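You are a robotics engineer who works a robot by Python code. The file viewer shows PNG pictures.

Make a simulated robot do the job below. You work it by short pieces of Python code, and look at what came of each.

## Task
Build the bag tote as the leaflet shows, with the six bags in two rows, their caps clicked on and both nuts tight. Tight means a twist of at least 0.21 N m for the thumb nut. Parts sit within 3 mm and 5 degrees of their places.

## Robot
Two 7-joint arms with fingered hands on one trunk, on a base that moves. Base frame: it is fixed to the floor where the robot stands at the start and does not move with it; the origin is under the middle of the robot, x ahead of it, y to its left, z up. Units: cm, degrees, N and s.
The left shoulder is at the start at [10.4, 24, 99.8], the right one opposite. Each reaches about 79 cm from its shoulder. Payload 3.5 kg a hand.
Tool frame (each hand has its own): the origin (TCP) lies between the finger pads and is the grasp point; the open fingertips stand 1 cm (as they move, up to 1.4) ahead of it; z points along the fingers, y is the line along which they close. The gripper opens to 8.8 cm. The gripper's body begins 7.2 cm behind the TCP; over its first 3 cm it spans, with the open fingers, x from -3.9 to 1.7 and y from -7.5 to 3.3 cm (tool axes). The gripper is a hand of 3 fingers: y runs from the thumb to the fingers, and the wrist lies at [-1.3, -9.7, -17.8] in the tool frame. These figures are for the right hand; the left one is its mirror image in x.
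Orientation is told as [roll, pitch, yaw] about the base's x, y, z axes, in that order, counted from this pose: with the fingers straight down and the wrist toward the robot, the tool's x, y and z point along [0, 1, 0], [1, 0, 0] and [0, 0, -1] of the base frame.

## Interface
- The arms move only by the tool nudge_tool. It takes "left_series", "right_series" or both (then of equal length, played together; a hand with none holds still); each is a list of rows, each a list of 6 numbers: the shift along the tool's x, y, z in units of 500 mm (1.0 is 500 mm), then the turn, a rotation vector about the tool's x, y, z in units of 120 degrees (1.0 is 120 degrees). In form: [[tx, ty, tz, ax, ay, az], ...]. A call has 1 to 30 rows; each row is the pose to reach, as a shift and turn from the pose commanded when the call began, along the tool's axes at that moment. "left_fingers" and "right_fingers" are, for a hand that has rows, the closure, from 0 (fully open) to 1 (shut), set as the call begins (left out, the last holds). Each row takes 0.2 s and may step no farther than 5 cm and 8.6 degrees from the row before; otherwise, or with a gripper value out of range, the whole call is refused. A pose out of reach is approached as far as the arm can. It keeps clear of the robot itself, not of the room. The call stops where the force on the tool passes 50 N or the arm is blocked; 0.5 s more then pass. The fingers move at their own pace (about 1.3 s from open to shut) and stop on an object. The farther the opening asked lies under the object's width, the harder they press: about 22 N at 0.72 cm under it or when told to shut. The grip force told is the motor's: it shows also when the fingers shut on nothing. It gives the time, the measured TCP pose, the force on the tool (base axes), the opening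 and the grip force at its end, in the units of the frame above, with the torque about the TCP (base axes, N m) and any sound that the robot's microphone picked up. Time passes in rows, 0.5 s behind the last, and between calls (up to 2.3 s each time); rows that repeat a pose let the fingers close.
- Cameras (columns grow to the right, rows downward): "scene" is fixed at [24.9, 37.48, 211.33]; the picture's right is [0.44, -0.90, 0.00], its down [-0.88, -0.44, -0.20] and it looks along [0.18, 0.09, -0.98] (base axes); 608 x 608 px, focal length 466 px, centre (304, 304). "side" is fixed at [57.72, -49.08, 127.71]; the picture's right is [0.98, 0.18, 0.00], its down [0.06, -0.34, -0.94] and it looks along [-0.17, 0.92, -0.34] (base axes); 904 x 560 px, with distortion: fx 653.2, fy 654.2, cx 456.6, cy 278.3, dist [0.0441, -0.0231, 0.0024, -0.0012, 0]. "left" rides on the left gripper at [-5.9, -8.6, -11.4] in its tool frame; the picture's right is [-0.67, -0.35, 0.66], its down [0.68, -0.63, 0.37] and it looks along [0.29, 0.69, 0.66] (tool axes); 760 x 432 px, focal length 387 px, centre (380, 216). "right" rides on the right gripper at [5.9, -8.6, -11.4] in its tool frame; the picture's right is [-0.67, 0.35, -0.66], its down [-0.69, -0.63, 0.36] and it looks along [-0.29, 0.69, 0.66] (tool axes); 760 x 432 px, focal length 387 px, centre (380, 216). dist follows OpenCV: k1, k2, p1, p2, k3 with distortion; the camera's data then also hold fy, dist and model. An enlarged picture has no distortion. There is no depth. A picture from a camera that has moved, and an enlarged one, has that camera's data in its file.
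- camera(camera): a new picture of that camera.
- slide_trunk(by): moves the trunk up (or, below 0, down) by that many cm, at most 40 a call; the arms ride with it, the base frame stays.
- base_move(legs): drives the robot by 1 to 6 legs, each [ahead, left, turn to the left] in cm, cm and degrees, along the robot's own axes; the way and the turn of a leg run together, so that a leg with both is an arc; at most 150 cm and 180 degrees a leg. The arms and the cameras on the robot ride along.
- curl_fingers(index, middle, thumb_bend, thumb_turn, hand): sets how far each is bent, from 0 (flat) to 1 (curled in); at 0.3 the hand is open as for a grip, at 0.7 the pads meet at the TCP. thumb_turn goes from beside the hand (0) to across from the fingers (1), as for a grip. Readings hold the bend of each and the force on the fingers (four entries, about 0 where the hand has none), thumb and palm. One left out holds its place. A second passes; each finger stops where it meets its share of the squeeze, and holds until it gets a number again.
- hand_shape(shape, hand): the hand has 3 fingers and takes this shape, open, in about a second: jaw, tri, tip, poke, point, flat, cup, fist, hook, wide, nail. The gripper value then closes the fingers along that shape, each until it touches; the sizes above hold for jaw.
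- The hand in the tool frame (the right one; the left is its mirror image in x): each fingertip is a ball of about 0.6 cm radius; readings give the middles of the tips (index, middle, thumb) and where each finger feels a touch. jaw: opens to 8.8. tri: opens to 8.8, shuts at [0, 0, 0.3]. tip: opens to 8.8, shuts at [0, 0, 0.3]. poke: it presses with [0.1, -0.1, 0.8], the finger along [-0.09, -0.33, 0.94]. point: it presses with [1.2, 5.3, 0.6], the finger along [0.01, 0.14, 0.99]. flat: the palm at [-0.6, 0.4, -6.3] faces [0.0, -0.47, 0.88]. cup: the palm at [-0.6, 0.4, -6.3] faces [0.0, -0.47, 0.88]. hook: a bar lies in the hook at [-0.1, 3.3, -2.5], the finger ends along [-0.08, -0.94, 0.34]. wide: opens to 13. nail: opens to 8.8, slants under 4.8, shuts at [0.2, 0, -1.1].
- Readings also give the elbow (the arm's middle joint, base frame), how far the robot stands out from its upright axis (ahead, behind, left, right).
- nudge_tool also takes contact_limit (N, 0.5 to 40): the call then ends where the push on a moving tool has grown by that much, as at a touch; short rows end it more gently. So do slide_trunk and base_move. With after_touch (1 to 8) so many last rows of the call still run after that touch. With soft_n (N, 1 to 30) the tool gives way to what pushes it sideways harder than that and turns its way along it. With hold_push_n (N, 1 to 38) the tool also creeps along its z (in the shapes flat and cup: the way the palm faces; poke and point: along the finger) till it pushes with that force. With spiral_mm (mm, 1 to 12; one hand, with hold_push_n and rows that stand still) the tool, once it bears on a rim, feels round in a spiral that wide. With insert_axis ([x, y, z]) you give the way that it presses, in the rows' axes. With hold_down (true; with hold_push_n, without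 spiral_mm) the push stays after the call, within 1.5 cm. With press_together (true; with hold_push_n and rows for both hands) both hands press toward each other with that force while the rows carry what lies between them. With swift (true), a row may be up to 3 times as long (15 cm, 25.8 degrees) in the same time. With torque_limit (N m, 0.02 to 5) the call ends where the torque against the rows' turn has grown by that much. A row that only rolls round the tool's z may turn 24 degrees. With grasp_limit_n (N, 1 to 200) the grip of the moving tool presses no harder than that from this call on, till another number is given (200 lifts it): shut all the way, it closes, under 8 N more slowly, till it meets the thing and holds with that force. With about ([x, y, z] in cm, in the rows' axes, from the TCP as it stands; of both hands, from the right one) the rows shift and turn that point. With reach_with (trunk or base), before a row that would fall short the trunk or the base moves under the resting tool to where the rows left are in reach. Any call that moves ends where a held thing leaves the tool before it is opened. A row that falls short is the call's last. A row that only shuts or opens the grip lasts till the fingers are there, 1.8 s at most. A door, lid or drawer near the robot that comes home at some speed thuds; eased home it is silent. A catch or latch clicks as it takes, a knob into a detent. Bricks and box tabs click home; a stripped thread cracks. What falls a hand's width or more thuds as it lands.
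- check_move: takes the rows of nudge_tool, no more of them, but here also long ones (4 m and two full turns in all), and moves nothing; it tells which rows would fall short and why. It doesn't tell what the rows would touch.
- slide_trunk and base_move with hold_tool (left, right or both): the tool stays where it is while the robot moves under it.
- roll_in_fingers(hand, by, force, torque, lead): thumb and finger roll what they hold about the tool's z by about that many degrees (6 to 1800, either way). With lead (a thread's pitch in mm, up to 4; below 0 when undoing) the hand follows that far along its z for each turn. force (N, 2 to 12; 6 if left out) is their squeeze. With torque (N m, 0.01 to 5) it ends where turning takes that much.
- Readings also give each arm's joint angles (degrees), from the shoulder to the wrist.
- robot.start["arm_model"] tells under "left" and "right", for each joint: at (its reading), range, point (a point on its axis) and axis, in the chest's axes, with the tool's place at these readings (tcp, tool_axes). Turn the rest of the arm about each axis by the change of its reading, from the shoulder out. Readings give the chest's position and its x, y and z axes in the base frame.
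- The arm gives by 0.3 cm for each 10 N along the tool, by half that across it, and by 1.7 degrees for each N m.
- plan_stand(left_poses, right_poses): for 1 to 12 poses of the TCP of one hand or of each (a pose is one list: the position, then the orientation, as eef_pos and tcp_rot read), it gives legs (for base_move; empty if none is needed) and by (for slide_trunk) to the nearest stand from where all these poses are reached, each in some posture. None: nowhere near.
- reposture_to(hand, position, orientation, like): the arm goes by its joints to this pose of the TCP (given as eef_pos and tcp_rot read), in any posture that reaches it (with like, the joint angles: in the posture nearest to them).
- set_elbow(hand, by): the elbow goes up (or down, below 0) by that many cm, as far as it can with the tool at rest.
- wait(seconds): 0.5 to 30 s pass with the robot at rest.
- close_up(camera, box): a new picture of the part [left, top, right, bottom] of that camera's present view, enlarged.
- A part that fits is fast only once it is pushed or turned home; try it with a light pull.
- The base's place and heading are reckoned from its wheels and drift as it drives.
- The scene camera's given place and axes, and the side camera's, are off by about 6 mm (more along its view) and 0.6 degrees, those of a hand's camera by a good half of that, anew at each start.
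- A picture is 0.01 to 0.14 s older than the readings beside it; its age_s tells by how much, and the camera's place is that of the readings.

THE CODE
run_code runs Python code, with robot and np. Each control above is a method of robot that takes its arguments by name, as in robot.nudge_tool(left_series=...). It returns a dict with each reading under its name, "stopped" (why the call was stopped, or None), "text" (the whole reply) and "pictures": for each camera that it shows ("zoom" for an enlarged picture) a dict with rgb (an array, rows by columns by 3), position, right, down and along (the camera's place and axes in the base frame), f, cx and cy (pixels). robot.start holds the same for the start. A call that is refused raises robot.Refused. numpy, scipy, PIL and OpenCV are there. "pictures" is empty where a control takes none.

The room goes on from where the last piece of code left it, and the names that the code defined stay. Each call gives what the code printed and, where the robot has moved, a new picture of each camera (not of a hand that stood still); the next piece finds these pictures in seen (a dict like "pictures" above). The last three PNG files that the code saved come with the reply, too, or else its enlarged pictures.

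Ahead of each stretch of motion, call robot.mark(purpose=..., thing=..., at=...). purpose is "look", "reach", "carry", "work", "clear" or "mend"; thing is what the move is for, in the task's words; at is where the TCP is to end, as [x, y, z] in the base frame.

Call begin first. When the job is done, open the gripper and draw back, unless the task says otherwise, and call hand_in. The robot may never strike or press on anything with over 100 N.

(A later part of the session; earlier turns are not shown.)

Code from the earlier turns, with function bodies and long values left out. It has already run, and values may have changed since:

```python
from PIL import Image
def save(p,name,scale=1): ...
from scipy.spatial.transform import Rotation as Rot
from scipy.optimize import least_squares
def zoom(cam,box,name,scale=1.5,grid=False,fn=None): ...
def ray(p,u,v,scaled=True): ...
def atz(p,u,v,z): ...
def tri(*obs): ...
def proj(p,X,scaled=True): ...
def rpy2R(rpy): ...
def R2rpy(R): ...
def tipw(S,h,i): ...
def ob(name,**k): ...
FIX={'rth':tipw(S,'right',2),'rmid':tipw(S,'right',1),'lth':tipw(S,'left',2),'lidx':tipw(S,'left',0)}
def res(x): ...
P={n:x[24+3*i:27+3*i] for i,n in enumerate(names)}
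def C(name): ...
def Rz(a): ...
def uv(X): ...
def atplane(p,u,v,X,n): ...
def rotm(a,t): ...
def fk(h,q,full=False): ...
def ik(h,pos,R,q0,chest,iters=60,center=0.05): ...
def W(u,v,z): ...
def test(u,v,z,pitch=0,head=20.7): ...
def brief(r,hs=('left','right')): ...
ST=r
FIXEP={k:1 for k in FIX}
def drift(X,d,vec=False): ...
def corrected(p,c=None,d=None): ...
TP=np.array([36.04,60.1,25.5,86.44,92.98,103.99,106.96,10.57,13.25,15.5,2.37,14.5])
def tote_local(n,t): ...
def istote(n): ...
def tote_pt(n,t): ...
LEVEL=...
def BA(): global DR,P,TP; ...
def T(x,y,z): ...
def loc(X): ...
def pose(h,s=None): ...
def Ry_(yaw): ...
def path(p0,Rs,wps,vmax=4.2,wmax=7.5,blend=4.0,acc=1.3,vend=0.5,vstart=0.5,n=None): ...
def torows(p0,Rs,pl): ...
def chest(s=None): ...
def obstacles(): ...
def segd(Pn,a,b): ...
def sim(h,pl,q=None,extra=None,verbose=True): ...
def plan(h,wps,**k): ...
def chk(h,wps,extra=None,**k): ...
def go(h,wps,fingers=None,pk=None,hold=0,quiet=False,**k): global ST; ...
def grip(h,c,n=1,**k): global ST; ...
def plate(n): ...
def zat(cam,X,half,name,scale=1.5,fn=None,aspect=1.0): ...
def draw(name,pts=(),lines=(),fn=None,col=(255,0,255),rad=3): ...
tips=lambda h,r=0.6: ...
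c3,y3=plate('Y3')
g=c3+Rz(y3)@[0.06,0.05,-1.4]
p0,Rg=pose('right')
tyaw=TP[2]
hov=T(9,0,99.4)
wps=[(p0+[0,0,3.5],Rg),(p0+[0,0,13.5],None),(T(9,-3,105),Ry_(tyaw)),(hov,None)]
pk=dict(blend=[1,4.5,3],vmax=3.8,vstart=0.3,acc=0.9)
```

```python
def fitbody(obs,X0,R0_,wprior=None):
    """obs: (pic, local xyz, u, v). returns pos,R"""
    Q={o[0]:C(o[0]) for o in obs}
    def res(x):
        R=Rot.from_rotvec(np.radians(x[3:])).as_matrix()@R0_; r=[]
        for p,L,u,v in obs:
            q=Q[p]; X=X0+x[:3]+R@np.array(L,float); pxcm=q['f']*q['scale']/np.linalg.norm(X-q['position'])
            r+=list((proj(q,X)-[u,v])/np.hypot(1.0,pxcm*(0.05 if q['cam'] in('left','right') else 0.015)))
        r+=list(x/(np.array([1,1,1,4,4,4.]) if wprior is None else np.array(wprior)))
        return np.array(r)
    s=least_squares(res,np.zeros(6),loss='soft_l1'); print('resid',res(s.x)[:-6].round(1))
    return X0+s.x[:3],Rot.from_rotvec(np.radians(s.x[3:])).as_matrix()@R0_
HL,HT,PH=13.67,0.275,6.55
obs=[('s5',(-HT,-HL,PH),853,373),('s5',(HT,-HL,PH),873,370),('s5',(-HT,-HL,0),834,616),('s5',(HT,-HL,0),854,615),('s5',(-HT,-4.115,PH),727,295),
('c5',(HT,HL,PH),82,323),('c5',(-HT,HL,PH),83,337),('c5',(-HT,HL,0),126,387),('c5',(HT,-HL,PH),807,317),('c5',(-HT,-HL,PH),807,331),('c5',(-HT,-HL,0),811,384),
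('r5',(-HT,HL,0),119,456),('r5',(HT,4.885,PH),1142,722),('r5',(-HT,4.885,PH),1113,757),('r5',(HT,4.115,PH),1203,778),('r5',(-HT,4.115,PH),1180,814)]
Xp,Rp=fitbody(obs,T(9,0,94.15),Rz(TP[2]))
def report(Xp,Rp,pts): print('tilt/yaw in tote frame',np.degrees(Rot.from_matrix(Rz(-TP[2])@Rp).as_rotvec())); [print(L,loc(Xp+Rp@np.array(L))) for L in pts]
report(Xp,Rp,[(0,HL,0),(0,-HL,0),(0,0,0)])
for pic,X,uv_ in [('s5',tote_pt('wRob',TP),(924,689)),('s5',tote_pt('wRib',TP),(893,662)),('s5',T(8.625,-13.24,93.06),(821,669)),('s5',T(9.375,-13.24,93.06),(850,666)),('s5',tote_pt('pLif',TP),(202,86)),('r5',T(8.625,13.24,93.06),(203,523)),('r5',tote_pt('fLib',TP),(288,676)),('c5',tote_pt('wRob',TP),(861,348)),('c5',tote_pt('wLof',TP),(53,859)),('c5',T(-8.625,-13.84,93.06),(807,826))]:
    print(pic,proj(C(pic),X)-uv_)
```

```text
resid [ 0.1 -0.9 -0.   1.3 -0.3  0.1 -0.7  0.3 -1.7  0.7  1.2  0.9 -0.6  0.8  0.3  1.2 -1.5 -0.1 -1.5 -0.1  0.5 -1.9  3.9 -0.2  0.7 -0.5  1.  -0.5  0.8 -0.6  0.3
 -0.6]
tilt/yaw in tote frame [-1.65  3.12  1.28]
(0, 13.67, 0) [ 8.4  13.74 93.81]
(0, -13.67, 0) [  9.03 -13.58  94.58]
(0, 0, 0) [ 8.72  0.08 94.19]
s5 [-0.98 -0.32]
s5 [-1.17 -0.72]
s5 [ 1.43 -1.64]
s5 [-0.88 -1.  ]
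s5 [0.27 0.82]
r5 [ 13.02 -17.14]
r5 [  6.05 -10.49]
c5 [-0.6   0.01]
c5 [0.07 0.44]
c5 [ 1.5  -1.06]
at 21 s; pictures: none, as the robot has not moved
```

```python
def box_edges(Xp,Rp,hx,hy,z0,z1):
    V={(i,j,k):Xp+Rp@np.array([i*hx,j*hy,z1 if k>0 else z0]) for i in(-1,1) for j in(-1,1) for k in(-1,1)}
    return [(V[a],V[b]) for a in V for b in V if a<b and sum(x!=y for x,y in zip(a,b))==1]
def groove_lines(xc,zt):
    out=[]
    for s in(1,-1):
        pts=[T(xc-.375,s*13.24,zt),T(xc-.375,s*13.84,zt),T(xc+.375,s*13.84,zt),T(xc+.375,s*13.24,zt)]
        out+=list(zip(pts[:-1],pts[1:]))+[(pts[0],T(xc-.375,s*13.24,TP[3])),(pts[3],T(xc+.375,s*13.24,TP[3]))]
    return out
zat('side',pose('right')[0],76,'s6',fn=False)
draw('s6',tips('right'),box_edges(Xp,Rp,HT,HL,0,PH))
draw('r5',[tote_pt('fLib',TP)],groove_lines(9,TP[4])+box_edges(Xp,Rp,HT,HL,0,PH))
zoom('scene',[180,262,230,312],'c6',1.5,fn=False); draw('c6',[],groove_lines(9,TP[4])+box_edges(Xp,Rp,HT,HL,0,PH))
```

```text
at 21 s; pictures: s6.png, r5.png, c6.png
```

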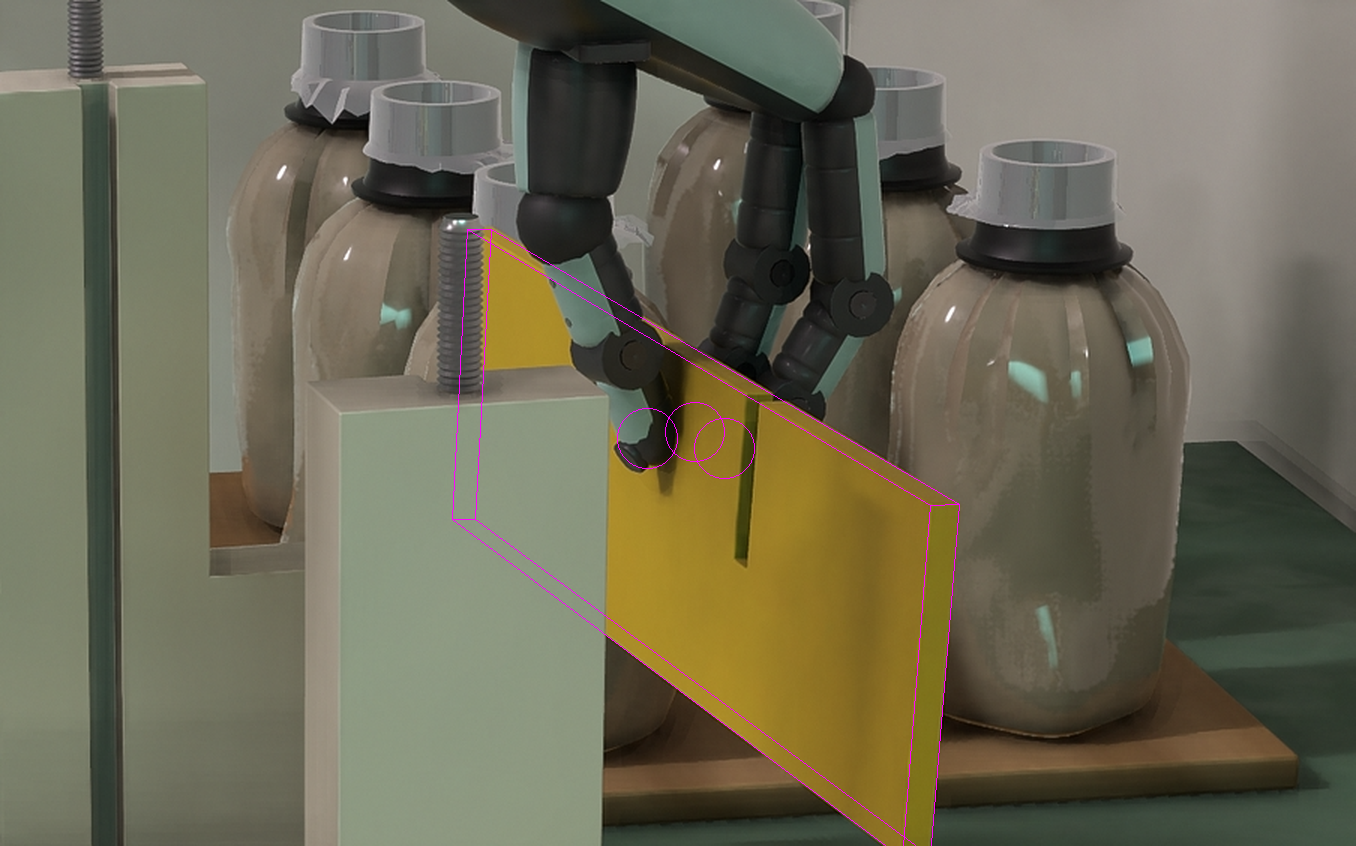

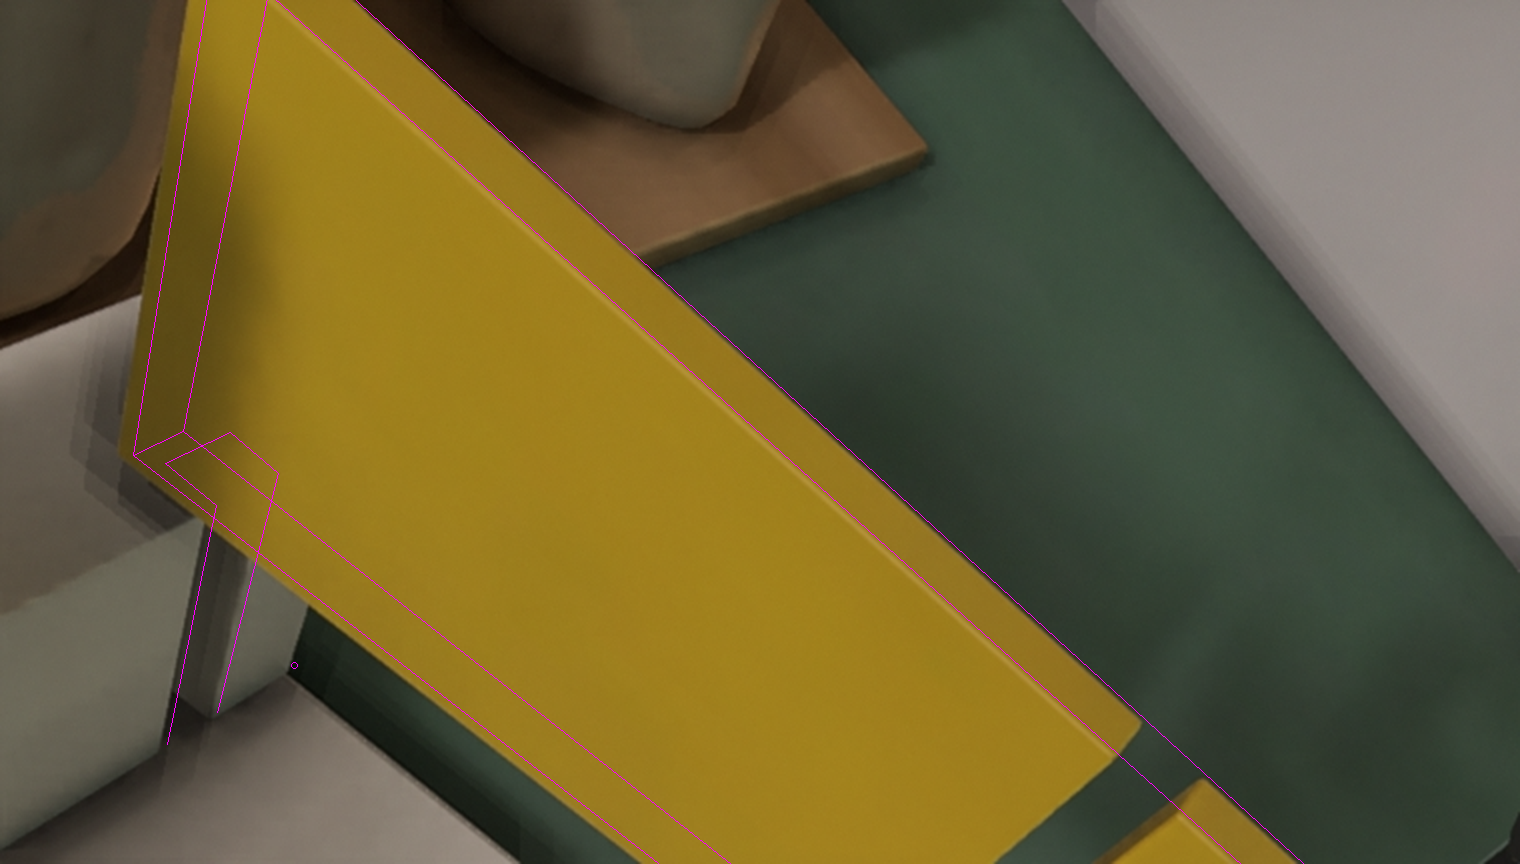

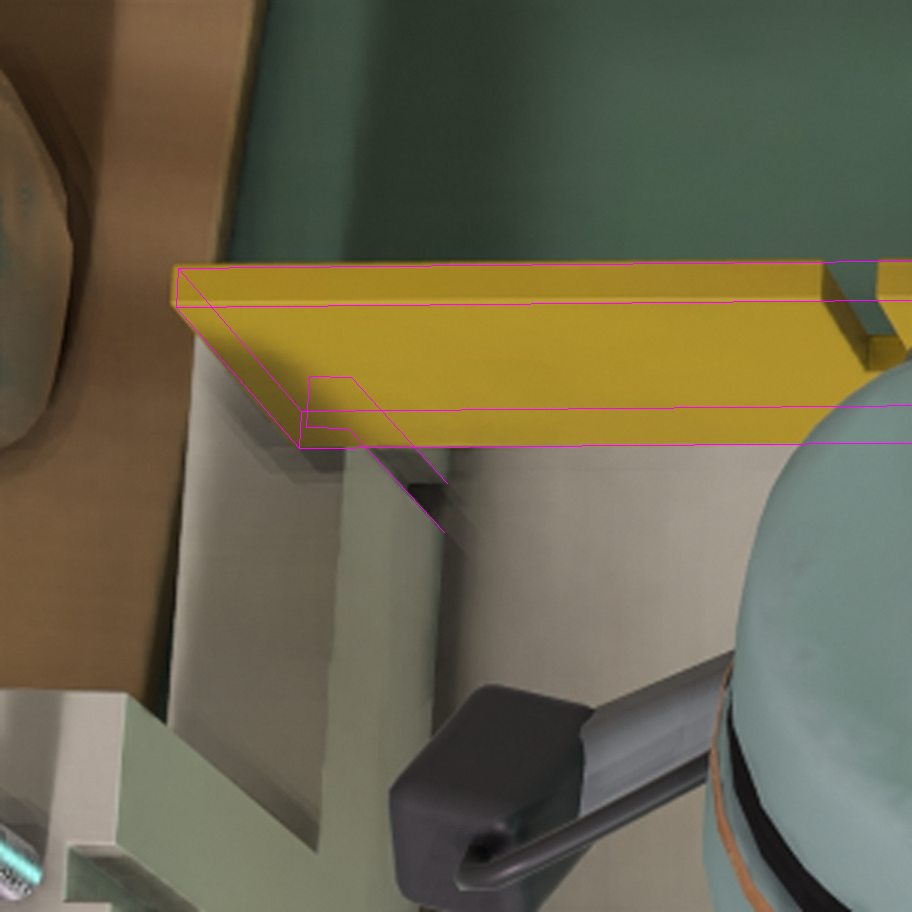

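```python
from scipy.ndimage import map_coordinates, gaussian_filter
def feat(rgb,col):
    r,g,b=[rgb[...,i].astype(float) for i in range(3)]; s=r+g+b+12
    if col=='y': return (np.minimum(r,g*1.0)-b)/s-0.215
    if col=='b': return (b-np.maximum(r,g))/s-0.10
    if col=='r': return (r-np.maximum(g,b))/s-0.25
def box_model(hx,hy,z0,z1,skip=None,step=0.2):
    """edge samples: (local point, local dir, normalA, normalB)"""
    E=[]; h=np.array([hx,hy,(z1-z0)/2]); c=np.array([0,0,(z0+z1)/2]); I=np.eye(3)
    for a in range(3):
        b,d=[i for i in range(3) if i!=a]
        for sb in(-1,1):
            for sd in(-1,1):
                n=max(2,int(2*h[a]/(step*(2 if h[a]>8 else 1))))
                for t in (np.arange(n)+.5)/n*2-1:
                    L=c+I[a]*t*h[a]*0.97+I[b]*sb*h[b]+I[d]*sd*h[d]
                    if skip and skip(L): continue
                    E.append((L,I[a],I[b]*sb,I[d]*sd))
    return [np.array(x) for x in zip(*E)]
YM=box_model(HT,HL,0,PH,skip=lambda L:L[2]>PH-.01 and abs(abs(L[1])-4.5)<0.6)
BL_=10.56
BM=box_model(HT,BL_,0,PH,skip=lambda L:L[2]<.01 and min(abs(abs(L[1])-9),abs(L[1]))<0.6)
def edgefit(pics,model,col,X0,R0_,ranges=(0.7,0.4,0.2,0.12),prior=(1,1,1,4,4,4),wt=None,show=True):
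    L,D,A,B=model; X,R=np.array(X0,float),R0_.copy(); Q={p:C(p) for p in pics}
    IM={p:gaussian_filter(Q[p]['rgb'].astype(float),(0.6,0.6,0)) for p in pics}
    for rg in ranges:
        M=[]
        for p in pics:
            q=Q[p]; Pw=X+L@R.T; V=q['position']-Pw; fa=np.sum((A@R.T)*V,1)>0; fb=np.sum((B@R.T)*V,1)>0
            sil=np.where(fa!=fb)[0]; U=proj(q,Pw[sil],False); U2=proj(q,Pw[sil]+0.05*D[sil]@R.T,False); U3=proj(q,Pw[sil]-0.05*(A[sil]+B[sil])@R.T,False)
            t=U2-U; t/=np.linalg.norm(t,axis=1)[:,None]; n=np.stack([t[:,1],-t[:,0]],1); n*=np.sign(np.sum(n*(U-U3),1))[:,None]
            H,Wd=q['rgb'].shape[:2]; dep=(Pw[sil]-q['position'])@q['along']; idx=[];nn=[];tg=[];sc=[]
            for i in range(len(sil)):
                if dep[i]<3: continue
                pxcm=q['f']/dep[i]; N=max(3,rg*pxcm); ts=np.arange(-N-4,N+4,0.25); pts=U[i]+ts[:,None]*n[i]
                if pts.min()<1 or pts[:,0].max()>Wd-1 or pts[:,1].max()>H-1: continue
                pr=np.stack([map_coordinates(IM[p][...,c],[pts[:,1]-.5,pts[:,0]-.5],order=1) for c in range(3)],1); f=feat(pr,col)
                k=[j for j in np.where((f[:-1]>0)&(f[1:]<=0))[0] if 14<=j<len(ts)-15 and f[j-12]>0 and f[j+12]<0]
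                if not k: continue
                j=min(k,key=lambda j:abs(ts[j])); a,b=pr[j-13],pr[j+13]; w=(pr[j-13:j+14]-a)@(b-a)/max((b-a)@(b-a),1)
                cr=np.where((w[:-1]<.5)&(w[1:]>=.5))[0]
                if len(cr)!=1: continue
                c=cr[0]; tt=ts[j-13+c]+0.25*(.5-w[c])/(w[c+1]-w[c])
                idx.append(sil[i]);nn.append(n[i]);tg.append(U[i]+tt*n[i]);sc.append(pxcm)
            if idx: M.append((p,np.array(idx),np.array(nn),np.array(tg),np.array(sc)))
        def un(x): return X0+x[:3],Rot.from_rotvec(np.radians(x[3:])).as_matrix()@R0_
        def rr(x):
            Xx,Rx=un(x); return [np.sum((proj(Q[p],Xx+L[i]@Rx.T,False)-tg)*nn,1)/sc for p,i,nn,tg,sc in M]
        def res(x): return np.concatenate([r*(wt or {}).get(m[0],1)/(rg/4) for r,m in zip(rr(x),M)]+[x/np.array(prior)])
        s=least_squares(res,np.r_[X-X0,np.degrees(Rot.from_matrix(R@R0_.T).as_rotvec())],loss='cauchy'); X,R=un(s.x)
    print('fit',[(m[0],len(r),round(float(np.median(np.abs(r))),3)) for m,r in zip(M,rr(s.x))],'sd',np.sqrt(np.diag(np.linalg.inv(s.jac.T@s.jac))).round(3))
    return X,R
zoom('scene',[180,250,250,320],'c6',1.5,fn=False); zoom('scene',[245,250,315,320],'c7',1.5,fn=False)
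Xp2,Rp2=edgefit(['s5','c6','c7'],YM,'y',T(9,0,94.15),Rz(TP[2]))
report(Xp2,Rp2,[(0,HL,0),(0,-HL,0),(0,0,0)])
Xp2,Rp2=edgefit(['s5','c6','c7'],YM,'y',Xp,Rp)
report(Xp2,Rp2,[(0,HL,0),(0,-HL,0),(0,0,0)])
draw('c6',[],groove_lines(9,TP[4])+box_edges(Xp2,Rp2,HT,HL,0,PH));draw('c7',[],groove_lines(9,TP[4])+box_edges(Xp2,Rp2,HT,HL,0,PH))
```

```text
fit [('s5', 99, 0.008), ('c6', 76, 0.012), ('c7', 88, 0.005)] sd [0.01 0.01 0.01 0.06 0.06 0.02]
tilt/yaw in tote frame [-1.45  3.47  1.25]
(0, 13.67, 0) [ 8.38 13.77 93.88]
(0, -13.67, 0) [  9.   -13.56  94.55]
(0, 0, 0) [ 8.69  0.11 94.21]
fit [('s5', 99, 0.008), ('c6', 76, 0.012), ('c7', 88, 0.005)] sd [0.01 0.01 0.01 0.06 0.06 0.02]
tilt/yaw in tote frame [-1.45  3.47  1.25]
(0, 13.67, 0) [ 8.38 13.77 93.88]
(0, -13.67, 0) [  9.   -13.56  94.55]
(0, 0, 0) [ 8.69  0.11 94.21]
at 21 s; pictures: c6.png, c7.png
```

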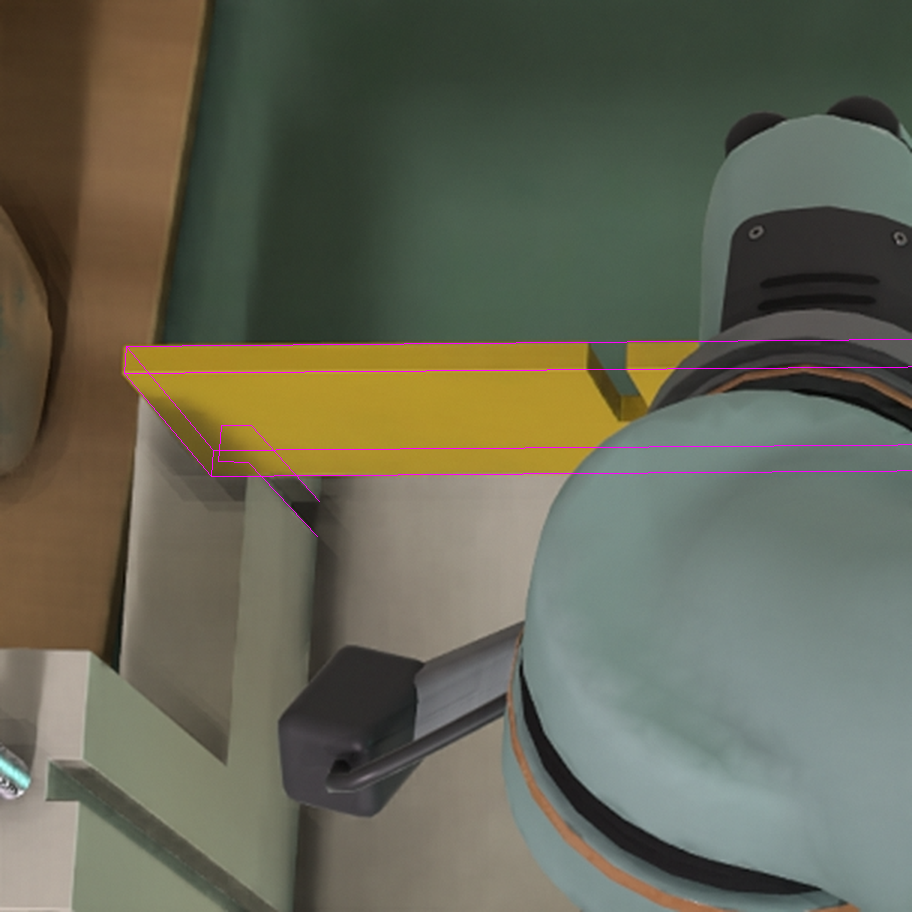

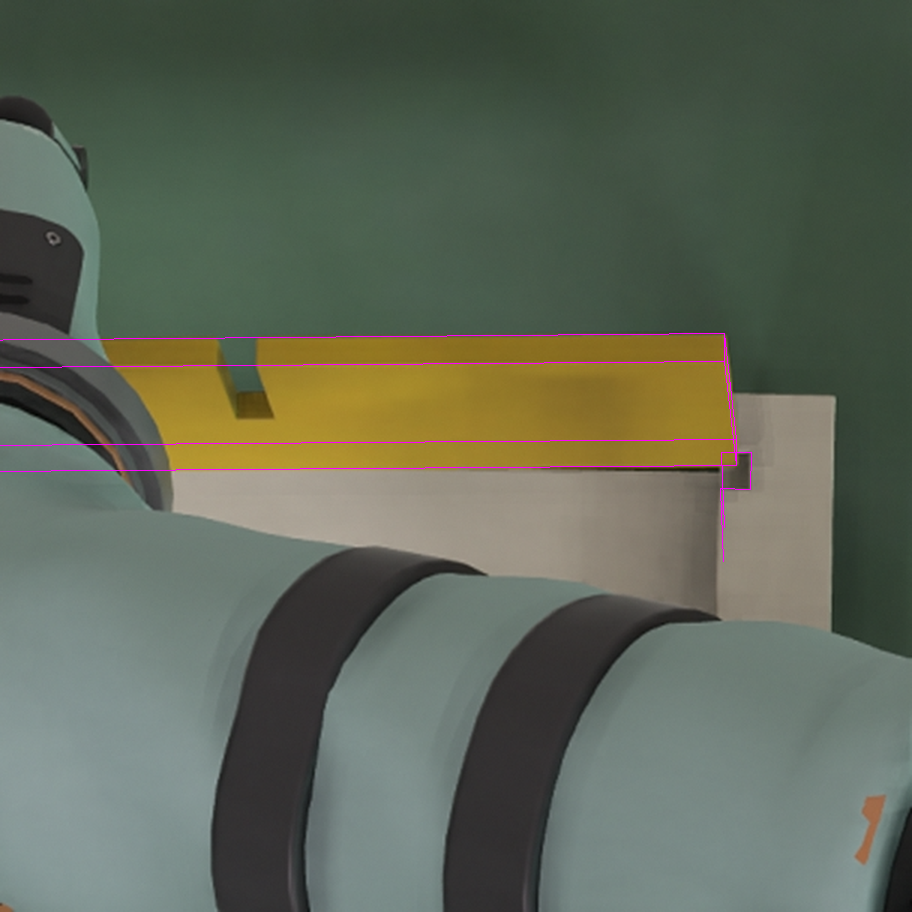

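```python
def handfor(h,Xp,Rp,Xt,Rt):
    p,R=pose(h); Rn=Rt@Rp.T; return Xt+Rn@(p-Xp),Rn@R
def scene_halves(Xp,Rp,hl,half=35):
    out=[]
    for s,n in((1,'cA'),(-1,'cB')):
        zat('scene',Xp+Rp@[0,s*hl*0.55,PH/2],half,n,fn=False); out.append(n)
    return out
def measure(Xp,Rp,model=None,col='y',hl=None,sh=100,ranges=(0.7,0.4,0.2,0.12),extra=()):
    model=model or YM; hl=hl or HL
    pics=scene_halves(Xp,Rp,hl); zat('side',Xp+[0,0,2],sh,'sA',fn=False)
    X,R=edgefit(pics+['sA']+list(extra),model,col,Xp,Rp,ranges=ranges); return X,R
Xt,Rt=T(9,0,TP[4]+0.4),Rz(TP[2])
go('right',[handfor('right',Xp2,Rp2,Xt,Rt)],pk=dict(n=4))
Xp,Rp=measure(Xt,Rt); report(Xp,Rp,[(0,HL,0),(0,-HL,0),(0,0,0)])
for n in('cA','cB'): draw(n,[],groove_lines(9,TP[4])+box_edges(Xp,Rp,HT,HL,0,PH))
```

```text
stopped: None | clock 22.4
right [44.12, 64.19, 98.43] [1.5, -3.3, 24.5] F [0.2, -0.8, -0.8] T [0.01, -0.01, -0.01] w 0.06 g 21.6 q [104.3, 18.1, -101.2, 83.8, -141.6, 72.4, -99.1] el [37.88, 31.85, 128.01]
  >> right joints allow a turn about the tool's z of: [70.0, -50.0]
fit [('cA', 67, 0.007), ('cB', 88, 0.004), ('sA', 125, 0.009)] sd [0.01 0.01 0.01 0.05 0.05 0.02]
tilt/yaw in tote frame [ 0.17  0.23 -0.09]
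(0, 13.67, 0) [ 9.03 13.68 93.43]
(0, -13.67, 0) [  8.99 -13.66  93.35]
(0, 0, 0) [ 9.01  0.01 93.39]
at 22 s; pictures: scene, right, side, cA.png, cB.png
```

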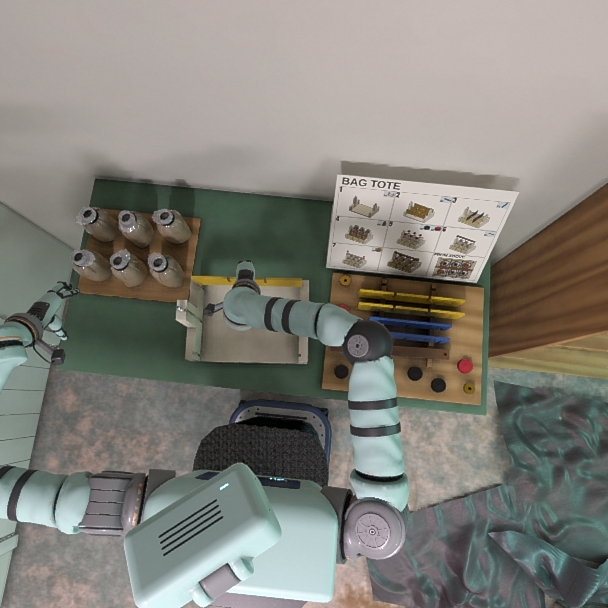

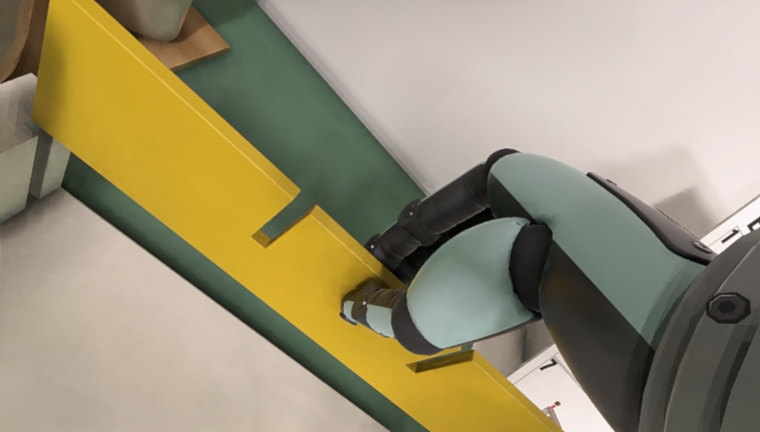

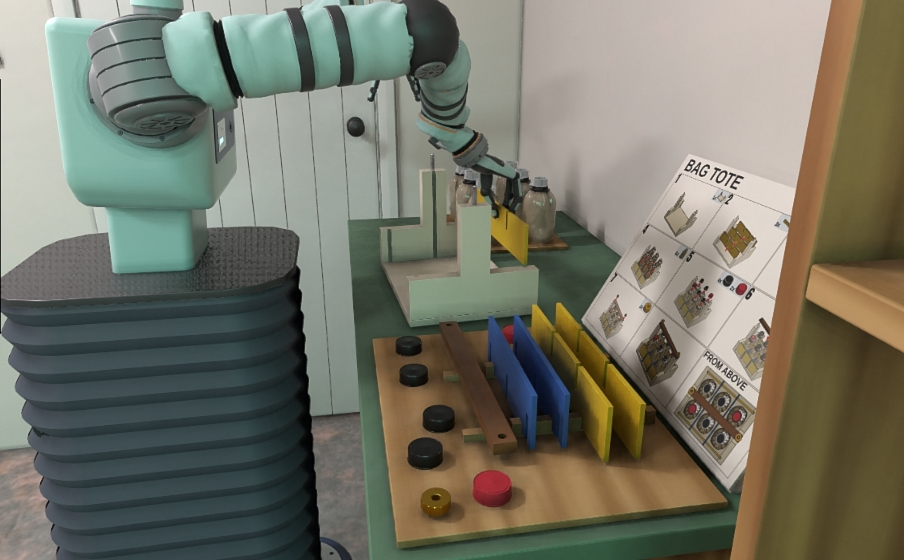

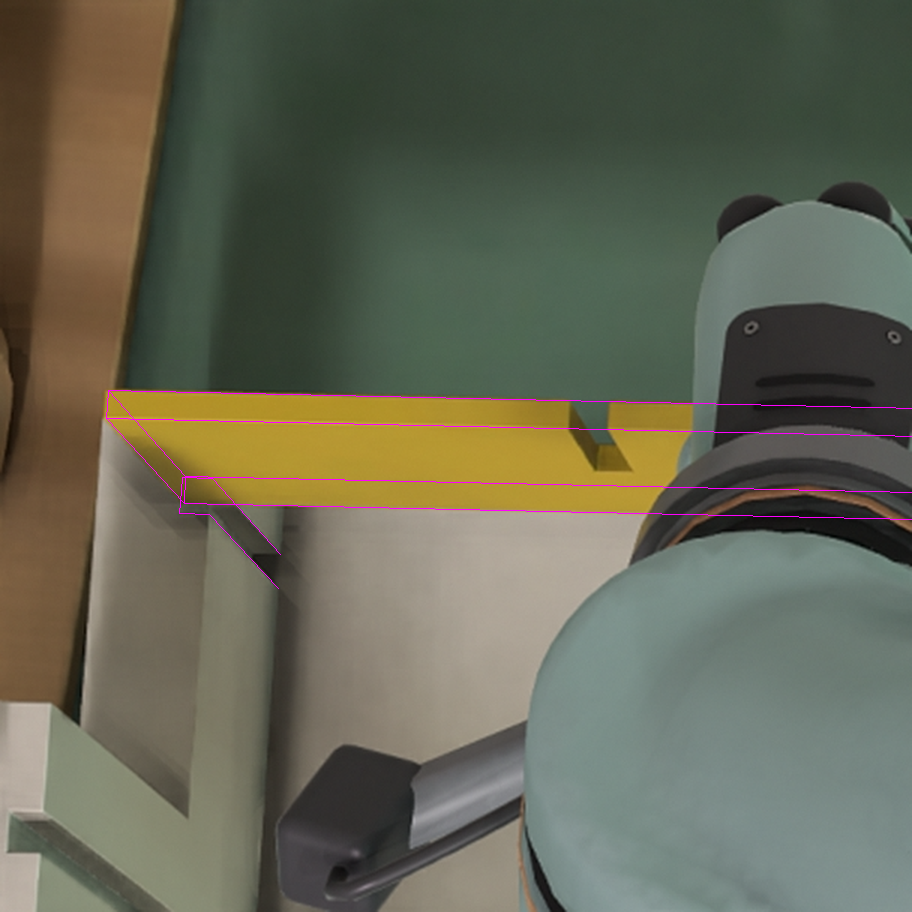

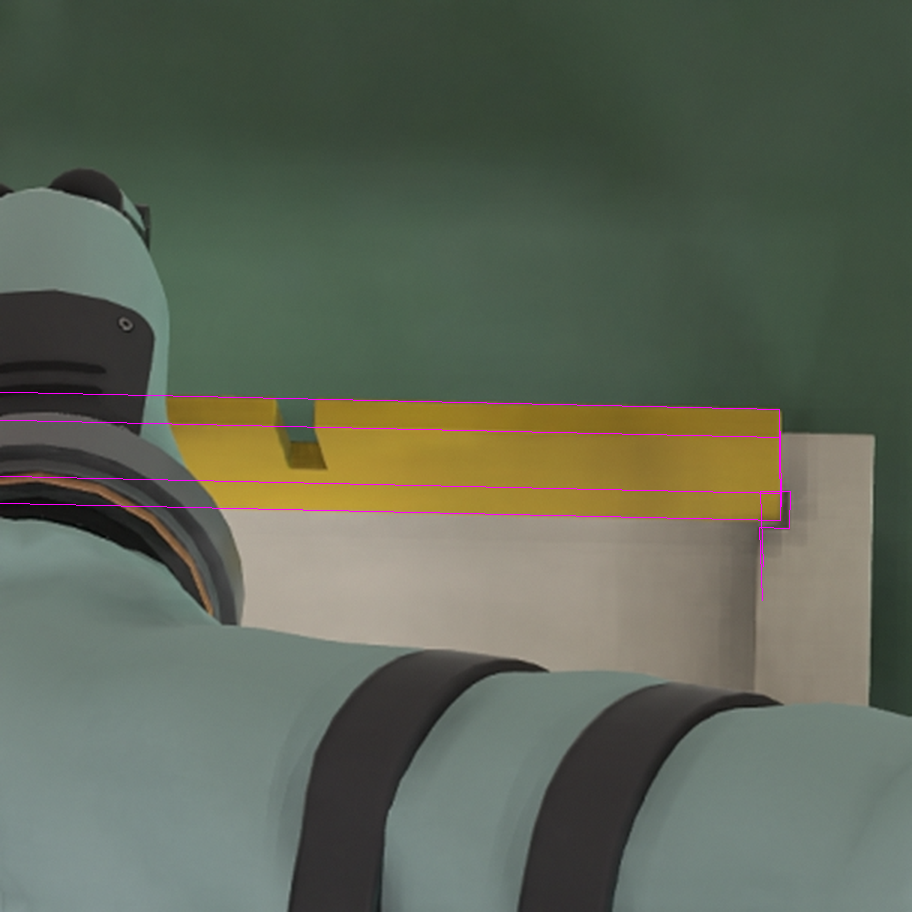

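```python
Xt=T(9,0,TP[4]-1.0)
go('right',[handfor('right',Xp,Rp,Xt,Rt)],pk=dict(vmax=0.5,vend=0.3,vstart=0.3),contact_limit=4)
Xp,Rp=measure(Xt,Rt,ranges=(0.4,0.2,0.12)); report(Xp,Rp,[(0,HL,0),(0,-HL,0),(0,0,0)])
ends=[loc(Xp+Rp@[0,s*HL,0]) for s in(1,-1)]
if not ST['stopped'] and max(e[2] for e in ends)<TP[4]-0.6:
    p,R=pose('right'); dz=loc(Xp)[2]-TP[3]+0.15
    go('right',[(p-[0,0,dz],R)],pk=dict(vmax=0.5,vend=0.15,acc=0.1),contact_limit=5)
    zat('side',T(4,-5,92),110,'s7'); zat('scene',T(5,0,93),70,'c7')
```

```text
stopped: None | clock 23.9
right [44.31, 64.13, 97.3] [1.4, -3.8, 24.6] F [-0.3, 2.2, -0.1] T [0.02, 0.03, 0.0] w 0.06 g 22.0 q [103.0, 17.5, -102.1, 83.3, -143.3, 71.6, -97.7] el [37.95, 32.15, 127.27]
  >> right joints allow a turn about the tool's z of: [70.0, -50.0]
fit [('cA', 63, 0.008), ('cB', 86, 0.007), ('sA', 110, 0.009)] sd [0.01 0.01 0.01 0.05 0.05 0.02]
tilt/yaw in tote frame [0.09 1.   0.04]
(0, 13.67, 0) [ 9.05 13.56 92.15]
(0, -13.67, 0) [  9.07 -13.78  92.1 ]
(0, 0, 0) [ 9.06 -0.11 92.12]
stopped: stopped in row 3 (right hand): the force on the tool changed by as much as was asked; the commanded pose now lies on the row's line, as far along as the tool got | clock 25.0
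right [44.3, 64.25, 96.53] [1.4, -3.8, 24.6] F [-2.4, 3.3, 0.3] T [-0.03, 0.01, 0.01] w 0.07 g 22.2 q [102.4, 16.9, -102.5, 82.8, -143.8, 71.2, -97.2] el [38.0, 32.2, 126.82]
  >> right joints allow a turn about the tool's z of: [70.0, -50.0] | stopped in row 3 (right hand): the force on the tool changed by as much as was asked; the commanded pose now lies on the row's line, as far along as the tool got
at 25 s; pictures: scene, right, side, s7.png, c7.png
```

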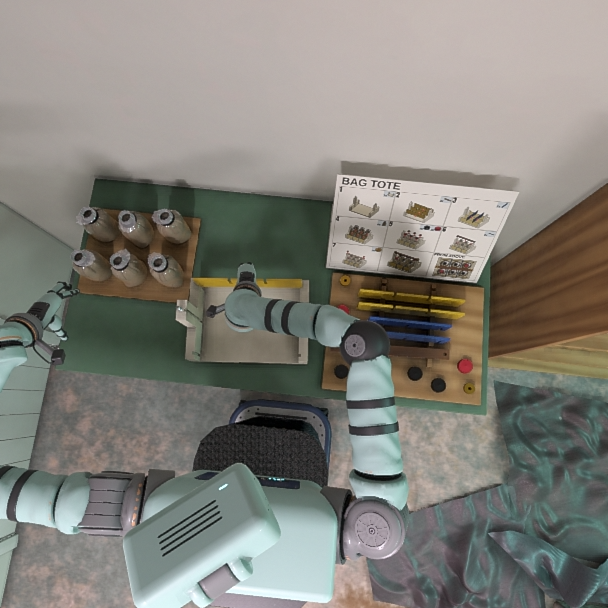

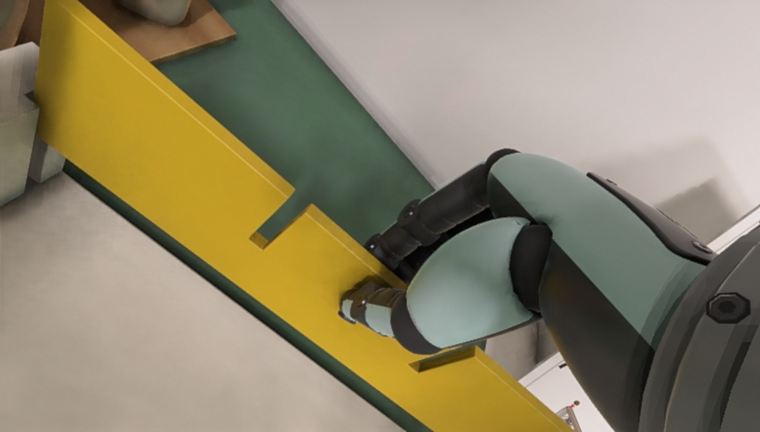

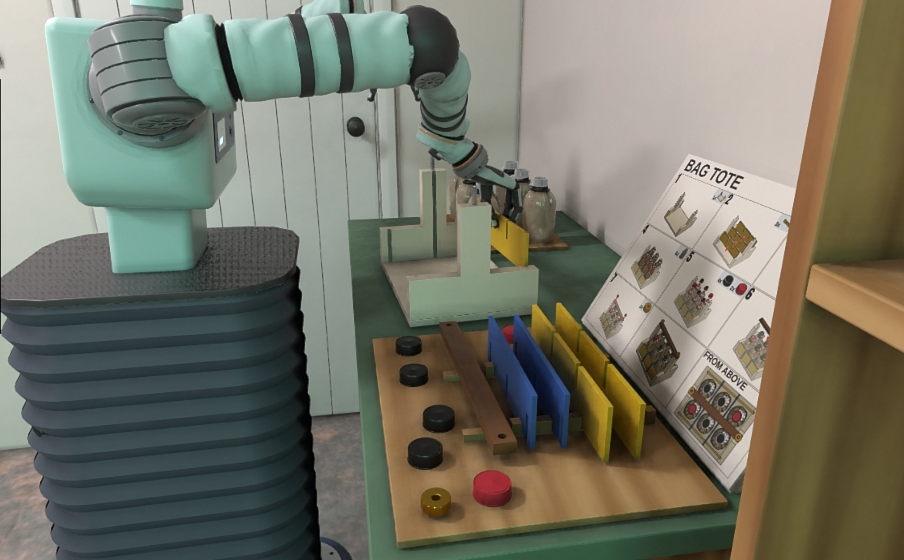

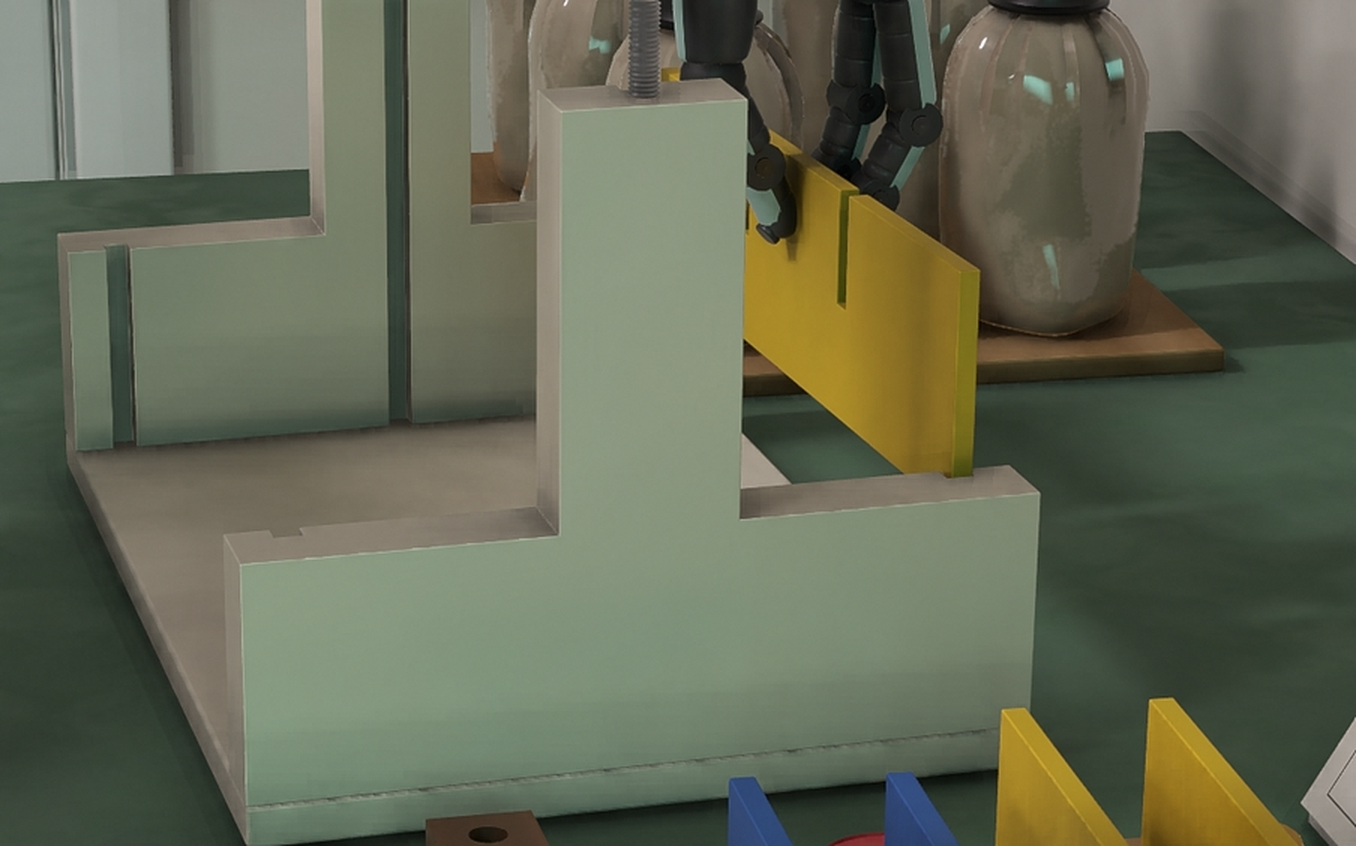

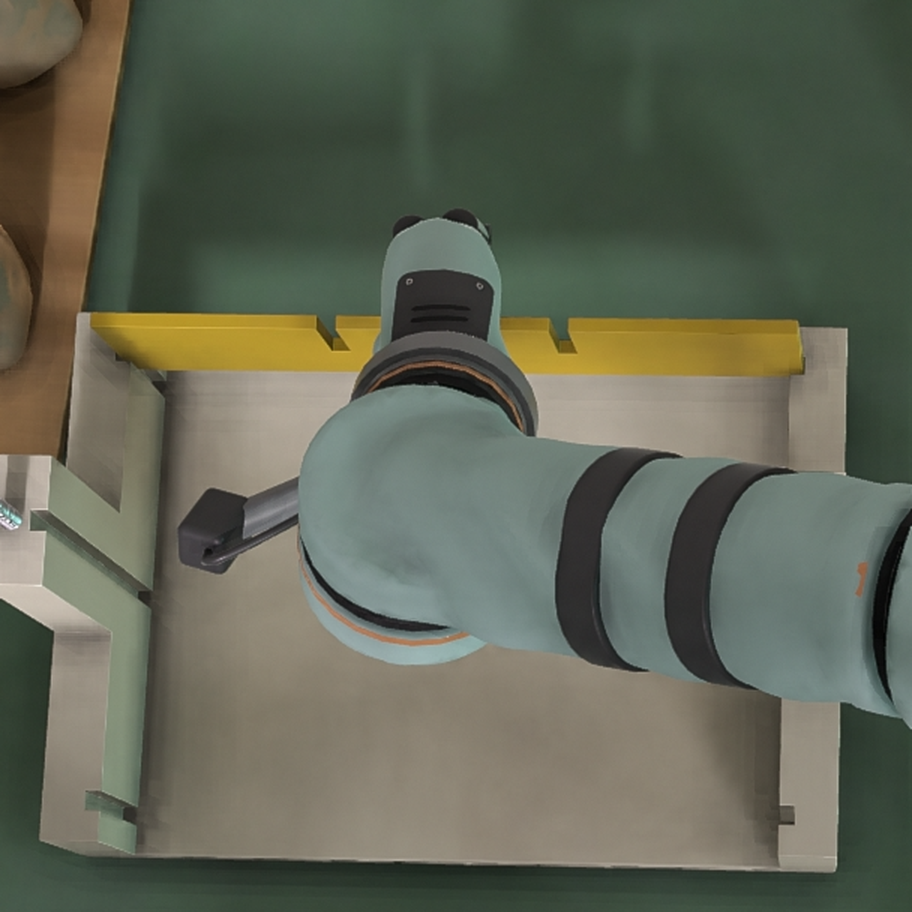

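```python
def tote_edges():
    zf,zw,zp,zs,D,Li,Lo,Pw,Ls=TP[3:]; E=[]
    for s in(1,-1):
        E+=[((-D,s*Lo,zw),(-Pw,s*Lo,zw)),((Pw,s*Lo,zw),(D,s*Lo,zw)),((-D,s*Li,zw),(-D,s*Lo,zw)),((D,s*Li,zw),(D,s*Lo,zw)),((-Pw,s*Lo,zp),(Pw,s*Lo,zp)),((Pw,s*Li,zp),(Pw,s*Lo,zp))]
    Es=[((-D,Lo,zf),(-D,Lo,zw)),((D,-Lo,zf),(D,-Lo,zw)),((-Pw,Lo,zw+1),(-Pw,Lo,zp)),((Pw,Li,zw+4),(Pw,Li,zp)),((Pw,-Lo,zw),(Pw,-Lo,zp)),((-Pw,-Li,zw),(-Pw,-Li,zp))]
    return {'scene':E,'side':Es}
def totefit(pics,t0=None,verbose=True):
    t=np.array(TP[:3] if t0 is None else t0); E=tote_edges(); Q={p:C(p) for p in pics}; IM={p:gaussian_filter(Q[p]['rgb'].astype(float),(0.8,0.8,0)) for p in pics}
    w=lambda L,t: L@Rz(t[2]).T+[t[0],t[1],0]
    for rg in(0.5,0.25,0.12):
        M=[]
        for p in pics:
            q=Q[p]; H,Wd=q['rgb'].shape[:2]
            for a,b in E[q['cam']]:
                a,b=np.array(a),np.array(b); ln=np.linalg.norm(b-a); k=max(1,int(ln/1.0))
                for i in range(k):
                    L=a+(b-a)*(np.linspace(i+.15,i+.85,7)/k)[:,None]; U=proj(q,w(L,t),False); d=U[-1]-U[0]; d/=np.linalg.norm(d); n=np.array([d[1],-d[0]])
                    pxcm=q['f']/((w(L[3],t)-q['position'])@q['along']); ts=np.arange(-rg*pxcm-1,rg*pxcm+1,.25); pts=U[:,None,:]+ts[None,:,None]*n
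                    if pts.min()<1 or pts[...,0].max()>Wd-1 or pts[...,1].max()>H-1: continue
                    pr=np.stack([map_coordinates(IM[p][...,c],[pts[...,1]-.5,pts[...,0]-.5],order=3,prefilter=False) for c in range(3)],-1).mean(0)
                    g=np.linalg.norm(np.gradient(pr,axis=0),axis=1)*4; j=g.argmax()
                    if g[j]<8 or j in(0,len(ts)-1): continue
                    M.append((p,L[3],n,U[3]+ts[j]*n,pxcm))
        rr=lambda t: np.array([(proj(Q[p],w(L,t),False)-tg)@n/sc for p,L,n,tg,sc in M])
        t=least_squares(lambda t: rr(t)/(rg/4),t,loss='cauchy').x
    if verbose: print('tote',t.round(3),len(M),'med',np.median(np.abs(rr(t))).round(3),'shift in tote axes',((t-TP[:3])[:2]@Rz(TP[2])[:2,:2]).round(3),(t[2]-TP[2]).round(3))
    return t
t_init=totefit(['c_tote','s_tote']); totefit(['c5','s5']); totefit(['c7','s7'])
Xp,Rp=measure(T(9,0,91.3),Rt,ranges=(0.4,0.2,0.12)); report(Xp,Rp,[(0,HL,0),(0,-HL,0),(0,0,0),(0,0,PH)])
```

```text
tote [35.99 60.3  25.89] 85 med 0.018 shift in tote axes [0.01 0.02] 0.042
tote [35.99 60.3  25.9 ] 72 med 0.021 shift in tote axes [0.   0.02] 0.05
tote [35.99 60.3  25.9 ] 74 med 0.024 shift in tote axes [0.   0.02] 0.053
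fit [('cA', 56, 0.005), ('cB', 84, 0.007), ('sA', 93, 0.008)] sd [0.01 0.01 0.01 0.07 0.06 0.02]
tilt/yaw in tote frame [-2.01  0.89  0.04]
(0, 13.67, 0) [ 9.04 13.56 91.07]
(0, -13.67, 0) [  9.07 -13.77  92.03]
(0, 0, 0) [ 9.05 -0.1  91.55]
(0, 0, 6.55) [ 9.16  0.13 98.1 ]
at 25 s; pictures: 085_zoom.png, 087_zoom.png, 089_zoom.png
```

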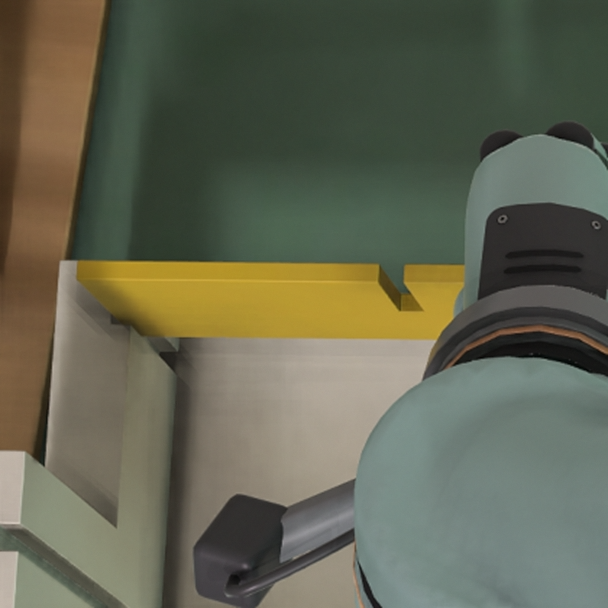

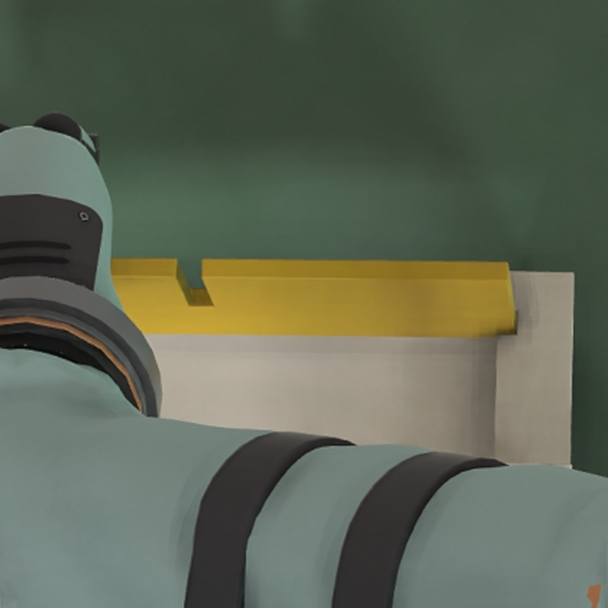

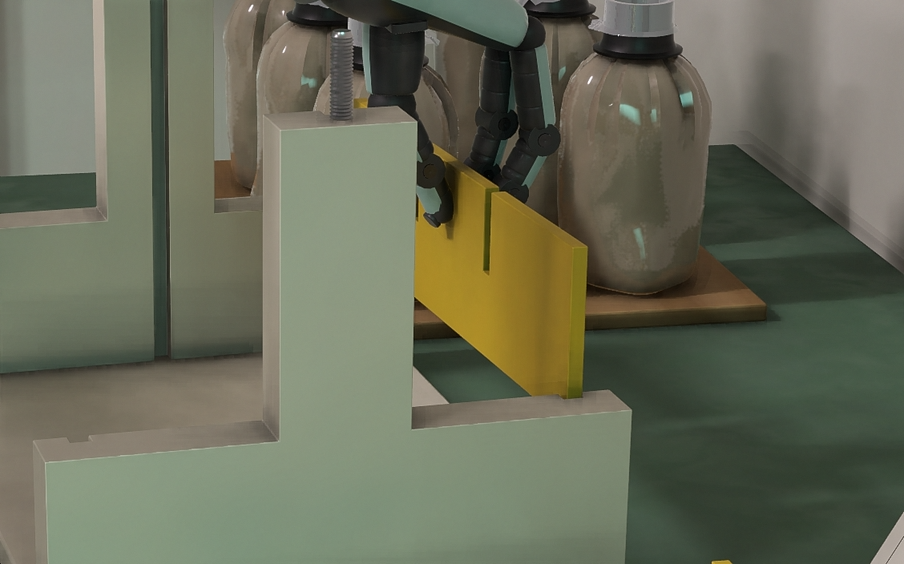

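```python
TP[:3]=t_init
Rt=Rz(TP[2]); Xt=T(8.98,0.10,90.7)
go('right',[handfor('right',Xp,Rp,Xt,Rt)],pk=dict(n=4),contact_limit=8)
Xp,Rp=measure(Xt,Rt,ranges=(0.4,0.2,0.12)); report(Xp,Rp,[(0,HL,0),(0,-HL,0),(0,0,0),(0,0,PH)])
Image.new('RGB',(8,8)).save('x.png')
```

```text
stopped: None | clock 26.2
right [43.89, 64.46, 95.95] [3.2, -4.7, 24.5] F [-2.4, 6.4, 1.6] T [-0.04, 0.02, 0.08] w 0.0 g 22.4 q [101.2, 17.2, -102.7, 84.1, -146.6, 70.4, -93.8] el [38.3, 32.17, 126.14]
  >> right joints allow a turn about the tool's z of: [70.0, -50.0]
fit [('cA', 53, 0.004), ('cB', 73, 0.008), ('sA', 80, 0.01)] sd [0.01 0.01 0.01 0.08 0.07 0.03]
tilt/yaw in tote frame [-4.36 -2.09 -0.21]
(0, 13.67, 0) [ 9.11 13.41 89.75]
(0, -13.67, 0) [  8.97 -13.85  91.83]
(0, 0, 0) [ 9.04 -0.22 90.79]
(0, 0, 6.55) [ 8.8   0.28 97.31]
at 26 s; pictures: scene, right, side, x.png
```

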